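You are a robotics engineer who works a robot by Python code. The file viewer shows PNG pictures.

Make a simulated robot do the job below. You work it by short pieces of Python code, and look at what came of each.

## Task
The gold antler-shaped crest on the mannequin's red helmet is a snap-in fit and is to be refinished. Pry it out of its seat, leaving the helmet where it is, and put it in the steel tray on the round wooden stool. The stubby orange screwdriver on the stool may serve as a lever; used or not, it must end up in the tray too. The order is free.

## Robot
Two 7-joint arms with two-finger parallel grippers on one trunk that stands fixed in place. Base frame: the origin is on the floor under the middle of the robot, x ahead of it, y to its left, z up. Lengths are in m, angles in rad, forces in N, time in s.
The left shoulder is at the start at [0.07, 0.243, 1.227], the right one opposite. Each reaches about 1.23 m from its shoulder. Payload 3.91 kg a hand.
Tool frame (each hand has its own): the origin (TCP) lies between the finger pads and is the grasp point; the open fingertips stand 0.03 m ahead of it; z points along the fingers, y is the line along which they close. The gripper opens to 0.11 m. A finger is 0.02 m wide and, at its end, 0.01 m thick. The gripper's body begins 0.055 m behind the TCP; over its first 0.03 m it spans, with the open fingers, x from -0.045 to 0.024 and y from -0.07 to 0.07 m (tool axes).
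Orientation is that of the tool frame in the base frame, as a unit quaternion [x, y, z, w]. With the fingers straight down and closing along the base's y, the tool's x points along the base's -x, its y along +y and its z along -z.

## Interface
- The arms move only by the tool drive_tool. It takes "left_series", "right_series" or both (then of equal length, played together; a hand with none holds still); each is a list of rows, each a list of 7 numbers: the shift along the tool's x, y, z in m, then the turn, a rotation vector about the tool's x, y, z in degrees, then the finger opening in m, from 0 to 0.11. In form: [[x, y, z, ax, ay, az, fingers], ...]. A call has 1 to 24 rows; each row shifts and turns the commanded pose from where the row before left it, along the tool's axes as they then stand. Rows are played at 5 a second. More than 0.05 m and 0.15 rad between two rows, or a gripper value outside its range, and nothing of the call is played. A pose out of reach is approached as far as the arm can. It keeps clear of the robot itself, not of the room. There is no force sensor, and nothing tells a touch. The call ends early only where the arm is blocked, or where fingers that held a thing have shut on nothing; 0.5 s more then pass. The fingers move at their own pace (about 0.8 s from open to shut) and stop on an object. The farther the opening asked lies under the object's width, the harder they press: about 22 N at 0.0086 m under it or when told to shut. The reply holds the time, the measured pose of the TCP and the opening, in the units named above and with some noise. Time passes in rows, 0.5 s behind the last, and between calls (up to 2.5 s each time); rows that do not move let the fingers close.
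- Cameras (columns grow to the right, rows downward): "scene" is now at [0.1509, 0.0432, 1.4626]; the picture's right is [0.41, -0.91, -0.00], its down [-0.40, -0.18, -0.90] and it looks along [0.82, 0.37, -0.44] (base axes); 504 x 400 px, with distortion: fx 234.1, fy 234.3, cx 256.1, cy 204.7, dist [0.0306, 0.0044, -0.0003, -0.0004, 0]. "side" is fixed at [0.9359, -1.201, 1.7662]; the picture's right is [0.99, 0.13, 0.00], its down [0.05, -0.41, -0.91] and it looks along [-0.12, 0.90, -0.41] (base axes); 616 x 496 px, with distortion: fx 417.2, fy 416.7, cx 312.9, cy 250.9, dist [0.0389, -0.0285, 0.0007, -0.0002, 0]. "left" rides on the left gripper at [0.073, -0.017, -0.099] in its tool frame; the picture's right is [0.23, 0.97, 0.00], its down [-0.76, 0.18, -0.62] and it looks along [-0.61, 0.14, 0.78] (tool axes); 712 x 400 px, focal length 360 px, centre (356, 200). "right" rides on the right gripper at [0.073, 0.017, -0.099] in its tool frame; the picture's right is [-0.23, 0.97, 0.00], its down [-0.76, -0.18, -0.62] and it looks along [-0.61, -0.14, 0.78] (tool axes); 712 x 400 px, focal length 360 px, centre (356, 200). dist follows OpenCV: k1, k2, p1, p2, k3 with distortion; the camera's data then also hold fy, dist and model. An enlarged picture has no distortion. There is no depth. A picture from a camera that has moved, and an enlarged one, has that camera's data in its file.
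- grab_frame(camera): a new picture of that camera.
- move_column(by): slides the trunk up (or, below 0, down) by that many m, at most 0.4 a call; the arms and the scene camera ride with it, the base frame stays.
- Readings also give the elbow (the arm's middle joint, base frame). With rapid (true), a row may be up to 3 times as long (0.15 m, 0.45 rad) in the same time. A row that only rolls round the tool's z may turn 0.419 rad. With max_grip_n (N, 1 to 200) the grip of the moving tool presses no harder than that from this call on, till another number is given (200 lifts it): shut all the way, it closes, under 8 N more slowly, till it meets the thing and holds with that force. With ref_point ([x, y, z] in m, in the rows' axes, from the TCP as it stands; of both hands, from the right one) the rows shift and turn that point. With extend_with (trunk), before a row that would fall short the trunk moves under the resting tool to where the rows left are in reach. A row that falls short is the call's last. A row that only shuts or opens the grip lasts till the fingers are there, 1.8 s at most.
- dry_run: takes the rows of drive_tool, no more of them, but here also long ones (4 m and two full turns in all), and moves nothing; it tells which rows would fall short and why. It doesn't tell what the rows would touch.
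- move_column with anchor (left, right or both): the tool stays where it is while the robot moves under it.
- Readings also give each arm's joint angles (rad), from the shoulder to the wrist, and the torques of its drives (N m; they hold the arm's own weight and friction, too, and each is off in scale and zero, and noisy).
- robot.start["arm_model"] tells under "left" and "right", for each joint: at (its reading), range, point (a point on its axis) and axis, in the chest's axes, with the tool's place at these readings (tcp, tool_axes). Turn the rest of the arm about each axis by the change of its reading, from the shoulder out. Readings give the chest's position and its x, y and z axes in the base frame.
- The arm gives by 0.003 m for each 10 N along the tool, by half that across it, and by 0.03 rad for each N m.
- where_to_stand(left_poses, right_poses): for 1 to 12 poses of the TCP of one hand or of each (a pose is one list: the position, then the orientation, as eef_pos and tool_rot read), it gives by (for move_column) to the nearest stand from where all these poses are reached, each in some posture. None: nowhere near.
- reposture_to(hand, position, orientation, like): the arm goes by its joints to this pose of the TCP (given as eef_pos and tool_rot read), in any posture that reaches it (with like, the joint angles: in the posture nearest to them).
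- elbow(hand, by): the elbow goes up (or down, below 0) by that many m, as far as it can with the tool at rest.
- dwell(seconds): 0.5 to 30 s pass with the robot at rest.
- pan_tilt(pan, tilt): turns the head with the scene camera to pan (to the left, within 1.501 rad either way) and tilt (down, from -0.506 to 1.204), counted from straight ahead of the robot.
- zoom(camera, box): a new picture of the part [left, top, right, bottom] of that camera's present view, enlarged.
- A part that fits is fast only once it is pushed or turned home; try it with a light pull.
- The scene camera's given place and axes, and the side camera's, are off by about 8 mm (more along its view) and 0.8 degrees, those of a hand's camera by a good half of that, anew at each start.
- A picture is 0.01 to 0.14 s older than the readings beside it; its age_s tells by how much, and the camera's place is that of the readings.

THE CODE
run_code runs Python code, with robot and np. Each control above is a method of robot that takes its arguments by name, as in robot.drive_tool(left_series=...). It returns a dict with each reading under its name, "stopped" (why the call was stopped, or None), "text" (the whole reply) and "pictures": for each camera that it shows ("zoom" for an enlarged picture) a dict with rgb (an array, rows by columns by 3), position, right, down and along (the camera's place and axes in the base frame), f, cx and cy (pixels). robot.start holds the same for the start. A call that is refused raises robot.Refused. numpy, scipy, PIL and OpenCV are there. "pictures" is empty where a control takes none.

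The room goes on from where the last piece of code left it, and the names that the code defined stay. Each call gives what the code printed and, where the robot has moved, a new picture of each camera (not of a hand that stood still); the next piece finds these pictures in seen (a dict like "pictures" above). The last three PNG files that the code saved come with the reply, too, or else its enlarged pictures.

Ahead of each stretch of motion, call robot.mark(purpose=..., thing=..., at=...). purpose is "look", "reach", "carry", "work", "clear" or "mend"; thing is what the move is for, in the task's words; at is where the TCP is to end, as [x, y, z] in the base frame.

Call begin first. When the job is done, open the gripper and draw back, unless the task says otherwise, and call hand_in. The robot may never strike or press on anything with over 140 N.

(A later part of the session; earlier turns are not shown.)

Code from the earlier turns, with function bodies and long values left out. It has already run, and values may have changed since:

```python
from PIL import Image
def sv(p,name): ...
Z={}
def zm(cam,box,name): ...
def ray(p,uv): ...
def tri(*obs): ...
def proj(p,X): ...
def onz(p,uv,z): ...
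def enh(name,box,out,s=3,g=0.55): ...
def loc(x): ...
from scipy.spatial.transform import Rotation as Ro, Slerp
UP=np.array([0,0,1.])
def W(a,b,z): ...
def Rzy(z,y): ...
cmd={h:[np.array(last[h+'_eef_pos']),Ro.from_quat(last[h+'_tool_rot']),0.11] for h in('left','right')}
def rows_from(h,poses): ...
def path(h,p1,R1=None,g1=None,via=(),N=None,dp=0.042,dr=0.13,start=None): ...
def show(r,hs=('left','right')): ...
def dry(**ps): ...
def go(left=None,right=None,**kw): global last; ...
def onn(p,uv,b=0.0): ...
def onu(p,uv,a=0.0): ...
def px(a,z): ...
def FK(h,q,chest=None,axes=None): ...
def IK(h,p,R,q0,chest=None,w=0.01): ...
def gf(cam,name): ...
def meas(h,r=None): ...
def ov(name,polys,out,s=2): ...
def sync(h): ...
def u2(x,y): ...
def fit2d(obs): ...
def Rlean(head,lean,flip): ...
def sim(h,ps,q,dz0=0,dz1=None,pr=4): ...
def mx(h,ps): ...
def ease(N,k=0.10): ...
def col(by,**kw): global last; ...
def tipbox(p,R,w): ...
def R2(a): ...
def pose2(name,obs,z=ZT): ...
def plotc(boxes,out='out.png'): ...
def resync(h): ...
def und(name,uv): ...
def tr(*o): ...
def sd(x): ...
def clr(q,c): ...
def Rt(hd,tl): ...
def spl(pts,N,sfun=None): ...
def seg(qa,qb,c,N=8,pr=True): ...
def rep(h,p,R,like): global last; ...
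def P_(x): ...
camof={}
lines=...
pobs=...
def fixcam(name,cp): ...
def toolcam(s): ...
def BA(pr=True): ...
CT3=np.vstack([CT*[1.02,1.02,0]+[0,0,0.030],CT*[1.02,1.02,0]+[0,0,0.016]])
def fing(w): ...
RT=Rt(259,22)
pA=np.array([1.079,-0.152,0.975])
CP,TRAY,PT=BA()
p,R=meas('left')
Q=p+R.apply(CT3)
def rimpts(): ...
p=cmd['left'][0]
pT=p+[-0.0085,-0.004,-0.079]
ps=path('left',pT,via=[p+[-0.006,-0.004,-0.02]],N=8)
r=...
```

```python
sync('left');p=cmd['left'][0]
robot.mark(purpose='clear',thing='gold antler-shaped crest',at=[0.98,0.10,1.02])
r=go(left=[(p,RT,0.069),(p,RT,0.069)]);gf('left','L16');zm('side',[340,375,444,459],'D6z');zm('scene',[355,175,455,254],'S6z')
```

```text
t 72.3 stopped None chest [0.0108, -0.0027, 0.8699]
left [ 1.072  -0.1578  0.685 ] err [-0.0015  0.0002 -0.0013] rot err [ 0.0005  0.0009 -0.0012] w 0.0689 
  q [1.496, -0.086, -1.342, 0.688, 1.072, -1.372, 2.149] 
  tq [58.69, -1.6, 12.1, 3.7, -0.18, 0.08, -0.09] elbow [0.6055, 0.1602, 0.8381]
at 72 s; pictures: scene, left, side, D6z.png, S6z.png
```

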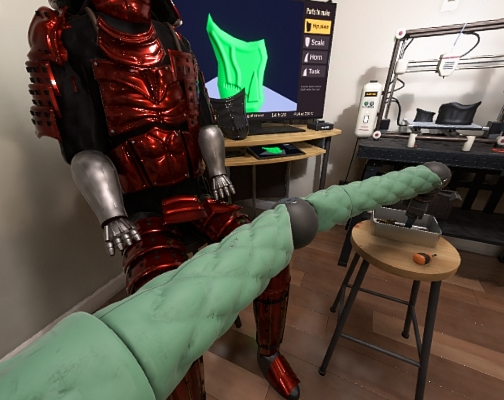

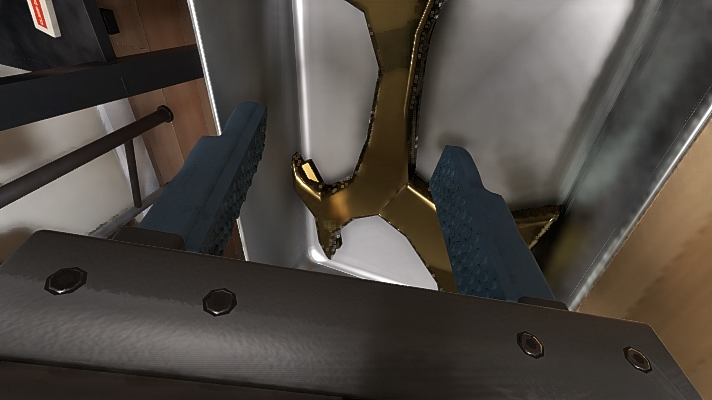

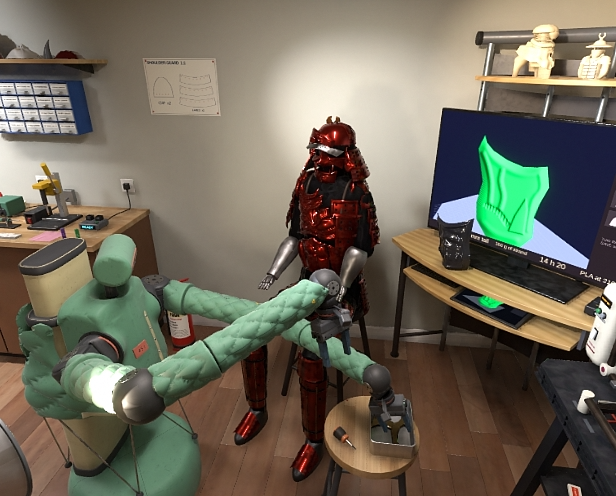

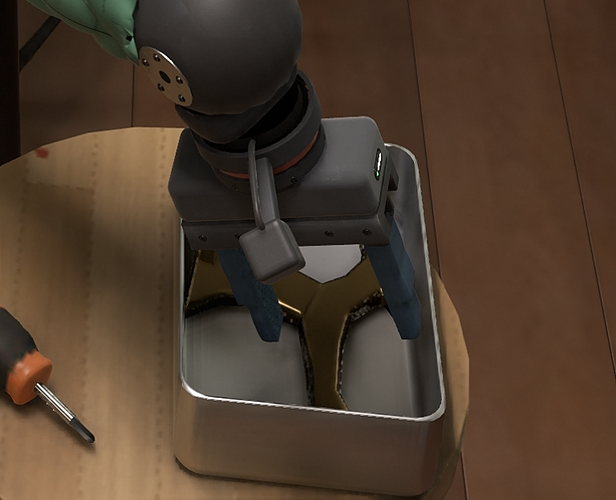

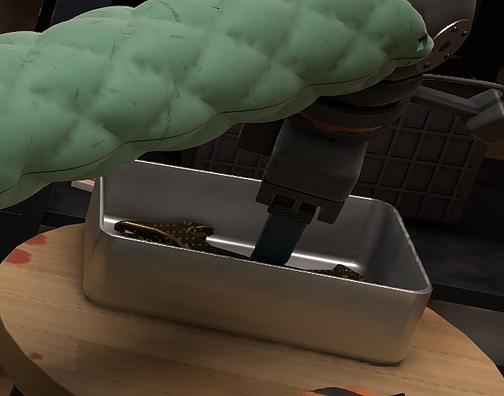

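```python
sync('left');sync('right');p=cmd['left'][0];zT=RT.apply([0,0,1])
pl=path('left',np.array([1.075,0.13,0.86]),RT,0.069,via=[p-0.16*zT,[1.03,-0.08,0.85]],N=12)
ax=PT['neck']-PT['tip'];ax/=np.linalg.norm(ax);HC=PT['neck']+0.031*ax;hs=np.degrees(np.arctan2(-ax[1],-ax[0]));print(ax,HC,hs)
RS=Rlean(hs,0,-1);pS=np.array([HC[0],HC[1],0.654])
pr_=path('right',pS+0.06*UP,RS,0.065,via=[[0.89,-0.22,0.85]],N=13)
pr_=[tuple(cmd['right'])]*7+pr_;pl=pl+[pl[-1]]*8
pl=[(a,b,0.069 if i<7 else min(0.11,0.069+0.01*(i-6))) for i,(a,b,_) in enumerate(pl)]
print(mx('left',pl),mx('right',pr_));r=dry(left=pl,right=pr_)
print([a.round(3) for a,_,_ in pl[:7]])
if 'every row' in r['text'] and mx('left',pl)[0]<0.05:
    robot.mark(purpose='reach',thing='stubby orange screwdriver',at=list(map(float,pS)))
    r=go(left=pl,right=pr_);gf('right','R8');zm('side',[310,385,434,485],'D7z')
```

```text
[-0.7476  0.6429  0.167 ] [ 0.8959 -0.1778  0.6368] -40.6944282986303
(np.float64(0.039516840380092344), np.float64(0.0)) (np.float64(0.030599465589991034), np.float64(0.023807881106283162))
every row is in reach
[array([ 1.067, -0.158,  0.697]), array([ 1.057, -0.156,  0.724]), array([ 1.045, -0.148,  0.76 ]), array([ 1.036, -0.13 ,  0.794]), array([ 1.034, -0.1  ,  0.82 ]), array([ 1.037, -0.064,  0.836]), array([ 1.043, -0.026,  0.846])]
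t 77.5 stopped None chest [0.0112, -0.0007, 0.8689]
left [1.0775 0.1285 0.8606] err [ 0.0025 -0.0015  0.0006] rot err [ 0.0023 -0.0006 -0.0038] w 0.1088 
  q [1.607, 0.339, -1.232, 1.005, 1.175, -1.562, 1.986] 
  tq [57.65, 0.16, 15.36, 3.82, -0.19, 0.24, 0.0] elbow [0.5899, 0.3874, 0.8992]
right [ 0.8974 -0.1749  0.7155] err [0.0015 0.0029 0.0015] rot err [-0.0002 -0.0063  0.0016] w 0.0661 
  q [1.763, 0.611, -1.78, 1.478, 1.723, -1.478, -1.59] 
  tq [48.27, -4.37, 18.59, -5.85, 0.67, -0.22, -0.06] elbow [0.5272, -0.5232, 0.9507]
at 77 s; pictures: scene, right, left, side, D7z.png
```

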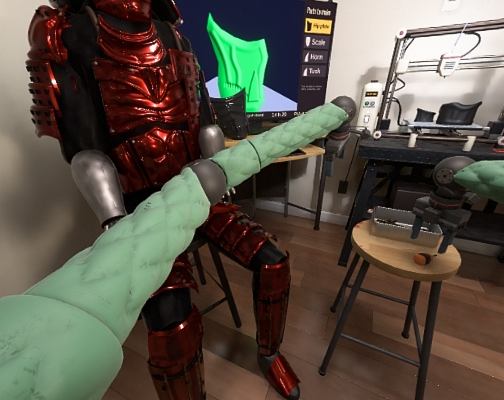

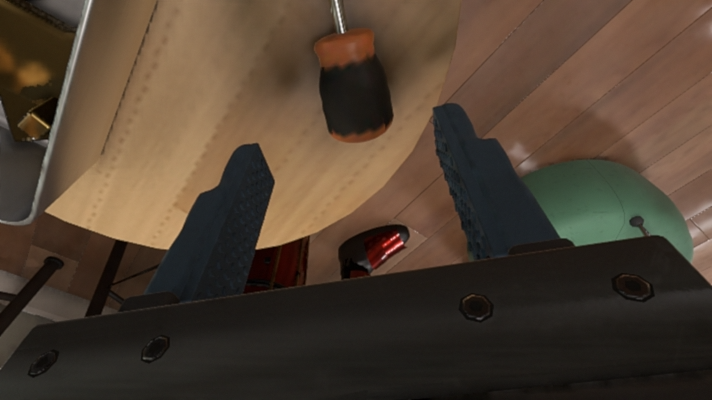

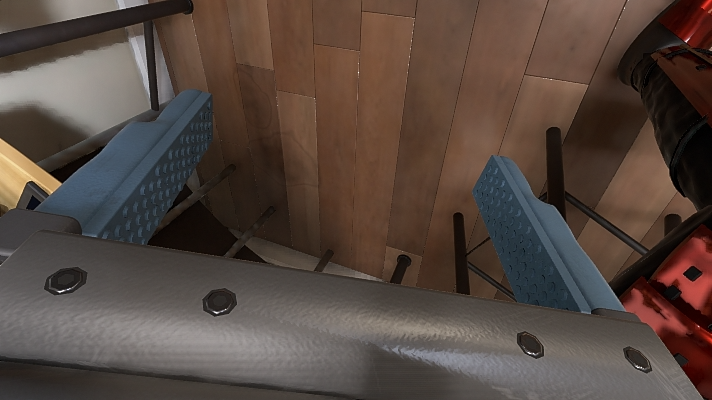

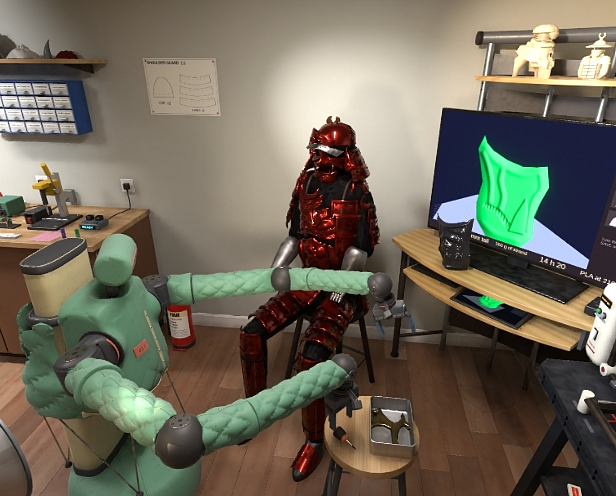

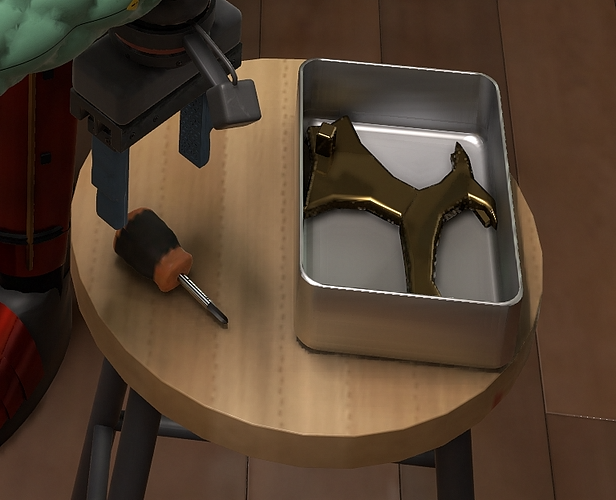

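```python
camof.update(R8=2,D7z=1);C8=fixcam('R8',CP);C7=fixcam('D7z',CP)
a=onz(C8,(355,97),0.637);print(a,onz(C8,(321,100),0.637),onz(C8,(389,93),0.637),onz(C8,(361,141),0.637),onz(C8,(342,32),0.632))
for q in((307,207),(345,197),(383,211),(402,220),(406,262),(410,290),(436,290)):print(onz(C7,q,0.634))
print('rim',onz(C7,(301,180),0.677),onz(C7,(400,295),0.677))
sync('right');pS=np.array([a[0],a[1],0.655])
if np.linalg.norm(a[:2]-HC[:2])<0.008:
    ps=path('right',pS,None,0.056,N=5);ps+=[(pS,RS,0.046),(pS,RS,0.036),(pS,RS,0.0)]
    r=go(right=ps);gf('right','R9');zm('side',[310,385,434,485],'D8z')
```

```text
[ 0.8957 -0.1786  0.637 ] [ 0.9084 -0.167   0.637 ] [ 0.8835 -0.1905  0.637 ] [ 0.8781 -0.1608  0.637 ] [ 0.9181 -0.1982  0.632 ]
[ 1.0022 -0.1324  0.634 ]
[ 1.0281 -0.1202  0.634 ]
[ 1.0536 -0.129   0.634 ]
[ 1.0662 -0.135   0.634 ]
[ 1.0674 -0.17    0.634 ]
[ 1.0691 -0.1924  0.634 ]
[ 1.0859 -0.1901  0.634 ]
rim [ 0.9955 -0.1506  0.677 ] [ 1.0575 -0.2354  0.677 ]
t 80.3 stopped None chest [0.0098, -0.0018, 0.8689]
right [ 0.8962 -0.1796  0.6541] err [ 0.0005 -0.001  -0.0009] rot err [-0.0014 -0.0038  0.0035] w 0.0347 
  q [1.705, 0.613, -1.803, 1.482, 1.682, -1.421, -1.587] 
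  tq [49.59, -3.65, 18.96, -5.11, 0.73, -0.09, -0.08] elbow [0.5257, -0.5247, 0.9229]
at 80 s; pictures: scene, right, side, D8z.png
```

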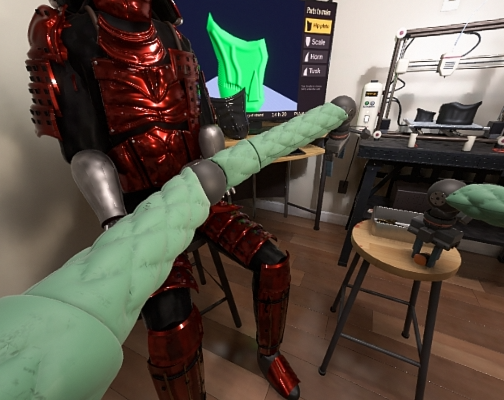

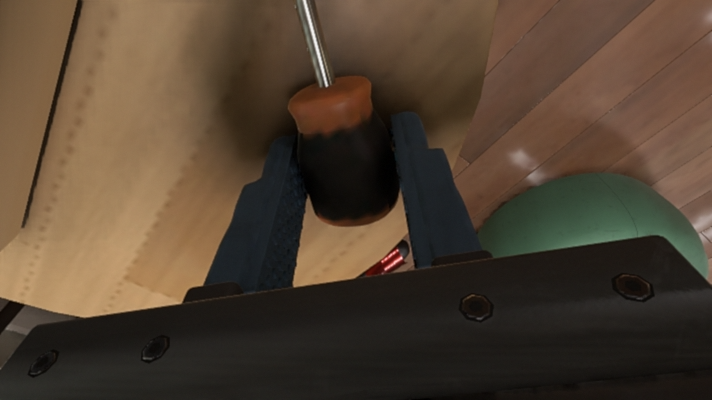

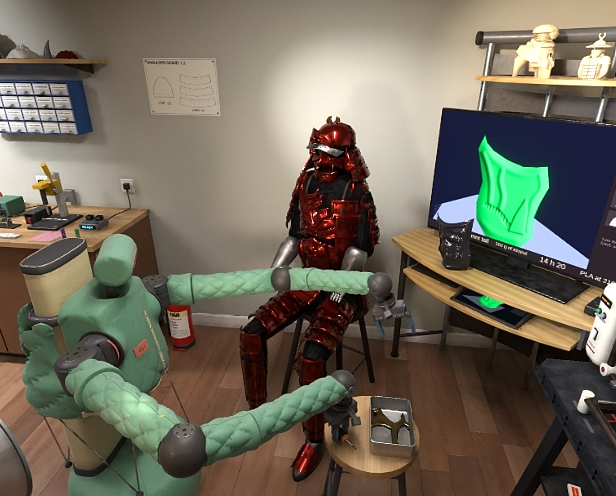

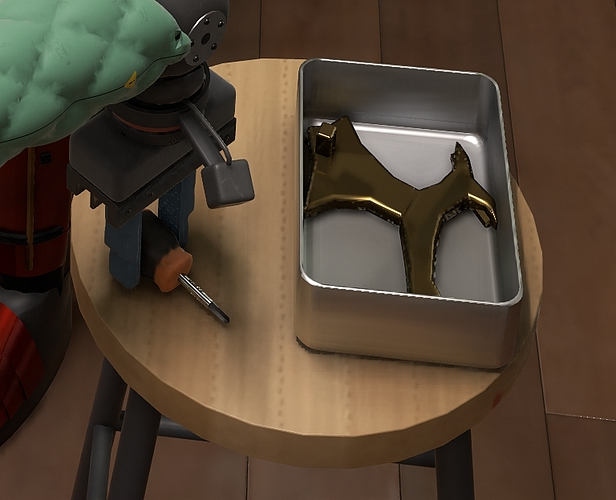

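```python
sync('right');p=cmd['right'][0];RP=Rlean(0,10,-1);pP=np.array([1.0255,-0.184,0.660])
ps=path('right',pP,RP,0,via=[p+0.10*UP,p+0.14*UP,pP+0.14*UP,pP+0.13*UP,pP+0.09*UP],N=18)
sl=Slerp([0,1],Ro.concatenate([RS,RP]));ps=[(a,sl(np.clip((i-1)/10,0,1)),0) for i,(a,_,_) in enumerate(ps)]
tipT=RS.inv().apply(PT['tip']-p)
for a,R,_ in ps:print(a.round(3),(a+R.apply(tipT)).round(3))
print(mx('right',ps));r=dry(right=ps)
bad=[1 for a,R,_ in ps for x in(a+R.apply(tipT),a+R.apply([-0.025,0,0.03]),a+R.apply([0.03,0,0.035])) if 0.975<x[0]<1.0 and x[2]<0.69]
if 'every row' in r['text'] and not bad:
    robot.mark(purpose='carry',thing='stubby orange screwdriver',at=list(map(float,pP)))
    r=go(right=ps);zm('side',[340,375,444,459],'D9z')
```

```text
[ 0.896 -0.18   0.66 ] [ 0.952 -0.226  0.63 ]
[ 0.896 -0.18   0.671] [ 0.952 -0.226  0.642]
[ 0.897 -0.18   0.688] [ 0.956 -0.222  0.66 ]
[ 0.899 -0.18   0.709] [ 0.961 -0.218  0.682]
[ 0.904 -0.18   0.73 ] [ 0.969 -0.214  0.704]
[ 0.913 -0.18   0.749] [ 0.981 -0.209  0.724]
[ 0.928 -0.181  0.765] [ 0.998 -0.205  0.741]
[ 0.946 -0.181  0.776] [ 1.018 -0.201  0.754]
[ 0.966 -0.182  0.782] [ 1.04  -0.196  0.761]
[ 0.988 -0.183  0.782] [ 1.063 -0.192  0.763]
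[ 1.007 -0.183  0.775] [ 1.083 -0.187  0.757]
[ 1.019 -0.184  0.757] [ 1.096 -0.183  0.741]
[ 1.024 -0.184  0.737] [ 1.1   -0.183  0.72 ]
[ 1.025 -0.184  0.715] [ 1.101 -0.183  0.699]
[ 1.025 -0.184  0.694] [ 1.102 -0.183  0.677]
[ 1.025 -0.184  0.677] [ 1.102 -0.183  0.66 ]
[ 1.025 -0.184  0.666] [ 1.102 -0.183  0.649]
[ 1.026 -0.184  0.66 ] [ 1.102 -0.183  0.643]
(np.float64(0.021367183367085325), np.float64(0.07304979257561033))
every row is in reach
t 84.3 stopped None chest [0.0122, -0.0005, 0.8716]
right [ 1.0255 -0.1832  0.6598] err [ 0.      0.0008 -0.0002] rot err [ 0.0053 -0.0057  0.0085] w 0.0347 
  q [1.658, 0.482, -1.759, 1.157, 1.583, -1.312, -2.463] 
  tq [55.37, -3.45, 17.06, -5.34, 0.52, 0.0, -0.07] elbow [0.567, -0.4593, 0.908]
at 84 s; pictures: scene, right, side, D9z.png
```

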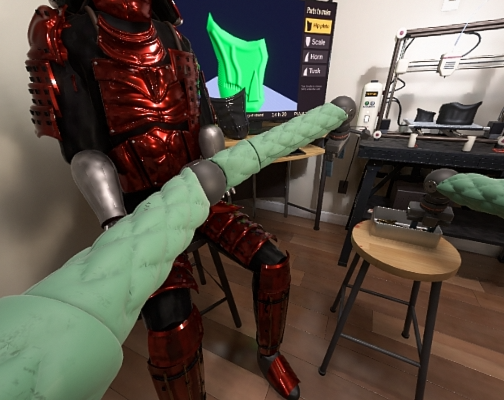

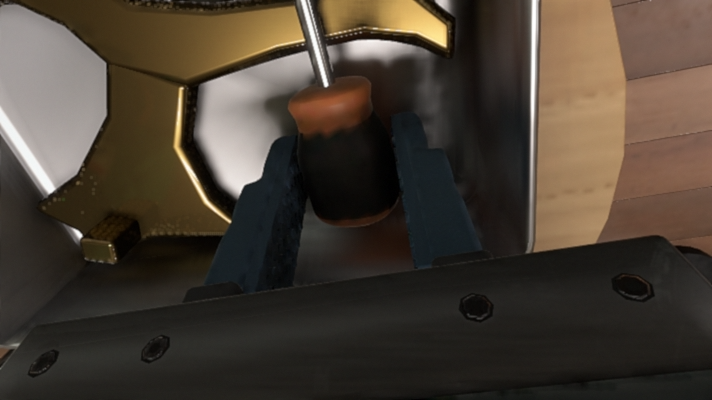

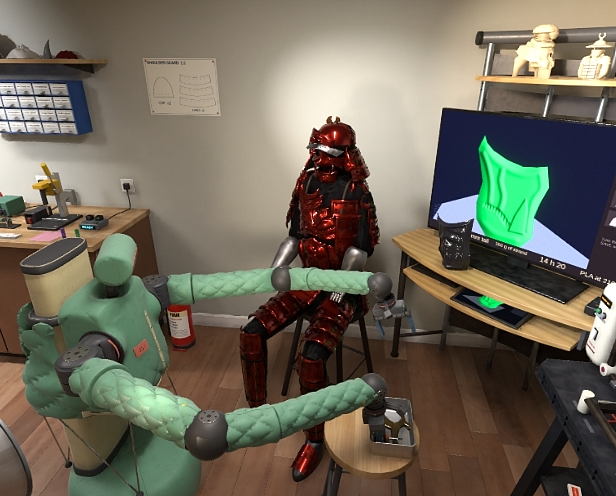

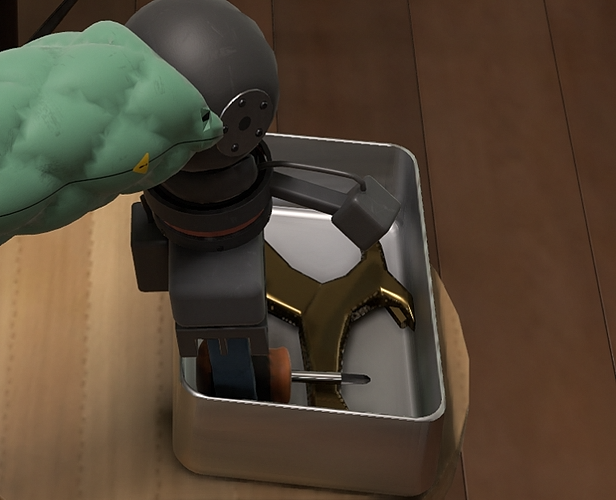

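```python
sync('right');p=cmd['right'][0]-0.002*UP;pE=np.array([1.02,-0.19,0.90])
ps=[(p,RP,0.0),(p,RP,0.045),(p,RP,0.045)]
up_=path('right',pE,RP,0.045,start=ps[-1],N=10)
ps+=[(a,R,float(np.interp(a[2],[0.73,0.88],[0.045,0.11]))) for a,R,_ in up_]
r=dry(right=ps)
if 'every row' in r['text']:
    robot.mark(purpose='clear',thing='stubby orange screwdriver',at=list(map(float,pE)))
    r=go(right=ps)
    zm('side',[310,385,434,485],'F1');zm('side',[275,90,375,190],'F2');zm('side',[0,330,200,496],'F3')
    sv(Z['F1'],'F1.png');Image.fromarray(np.hstack([Z['b']['rgb'],Z['F2']['rgb']])).save('F2.png');Image.fromarray(np.hstack([Z['D0']['rgb'],gf('side','DF')['rgb']])).save('F3.png')
```

```text
every row is in reach
t 87.7 stopped None chest [0.0118, -0.0004, 0.8716]
right [ 1.0188 -0.1918  0.9011] err [-0.0012 -0.0018  0.0011] rot err [ 0.0036 -0.0017  0.0043] w 0.1102 
  q [1.876, 0.454, -1.686, 1.072, 1.695, -1.566, -2.534] 
  tq [53.28, -6.22, 15.68, -6.4, 0.51, -0.02, -0.13] elbow [0.5495, -0.4476, 1.0197]
at 88 s; pictures: scene, right, side, F1.png, F2.png, F3.png
```

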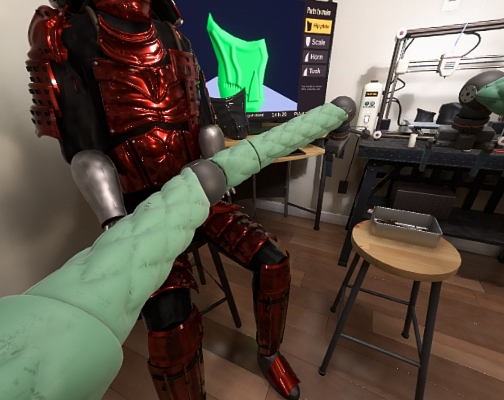

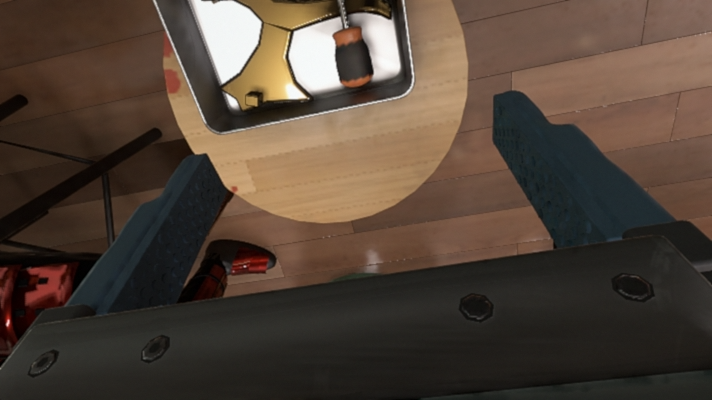

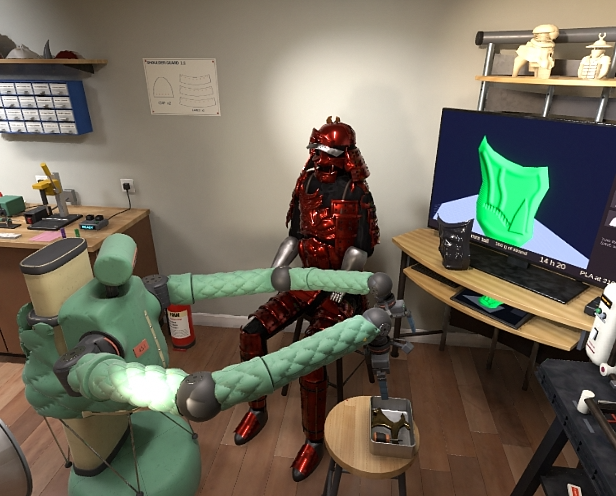

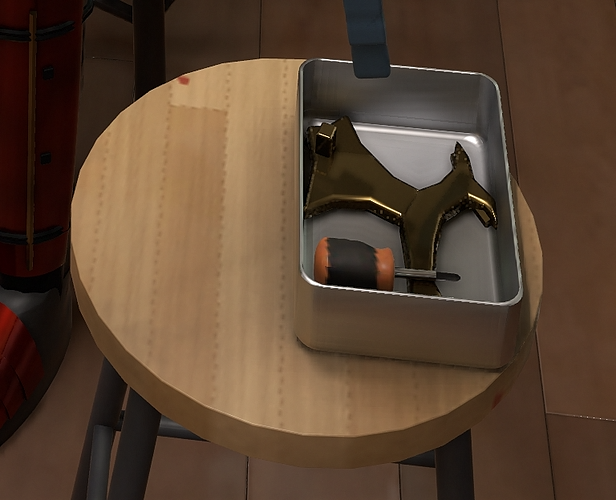

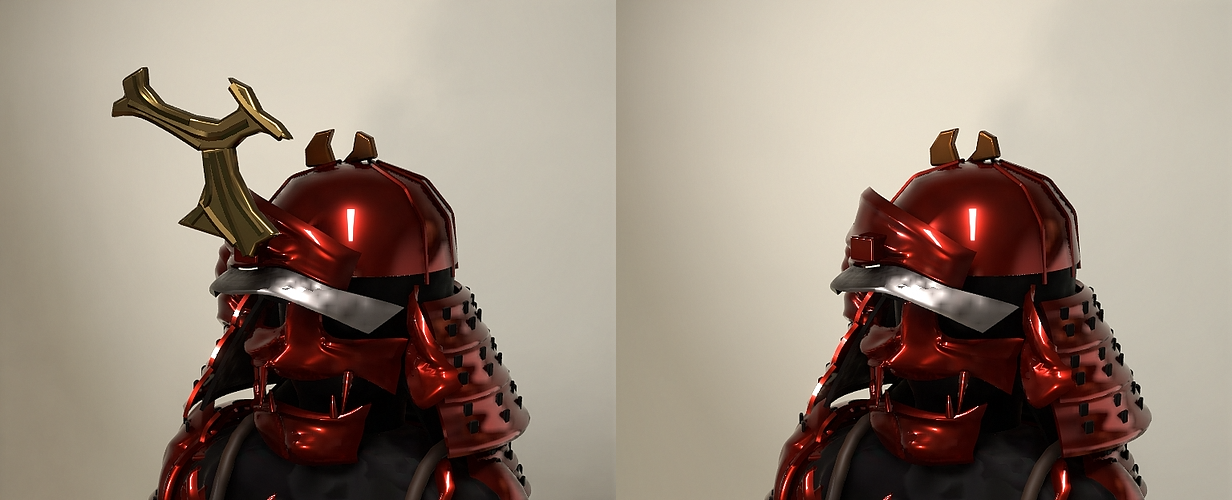

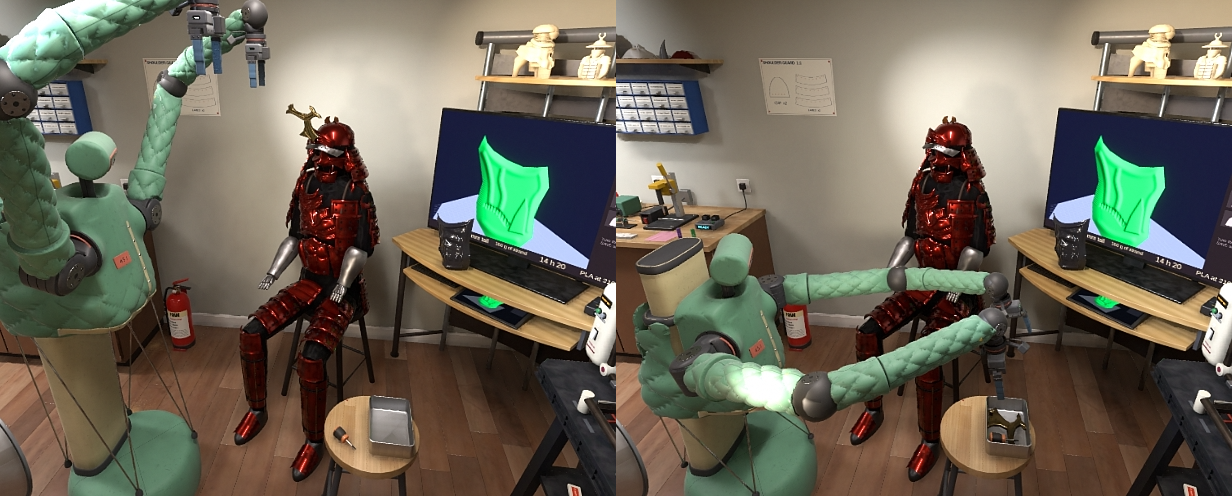

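Request:
hand_in()

```text
Handed in.
```

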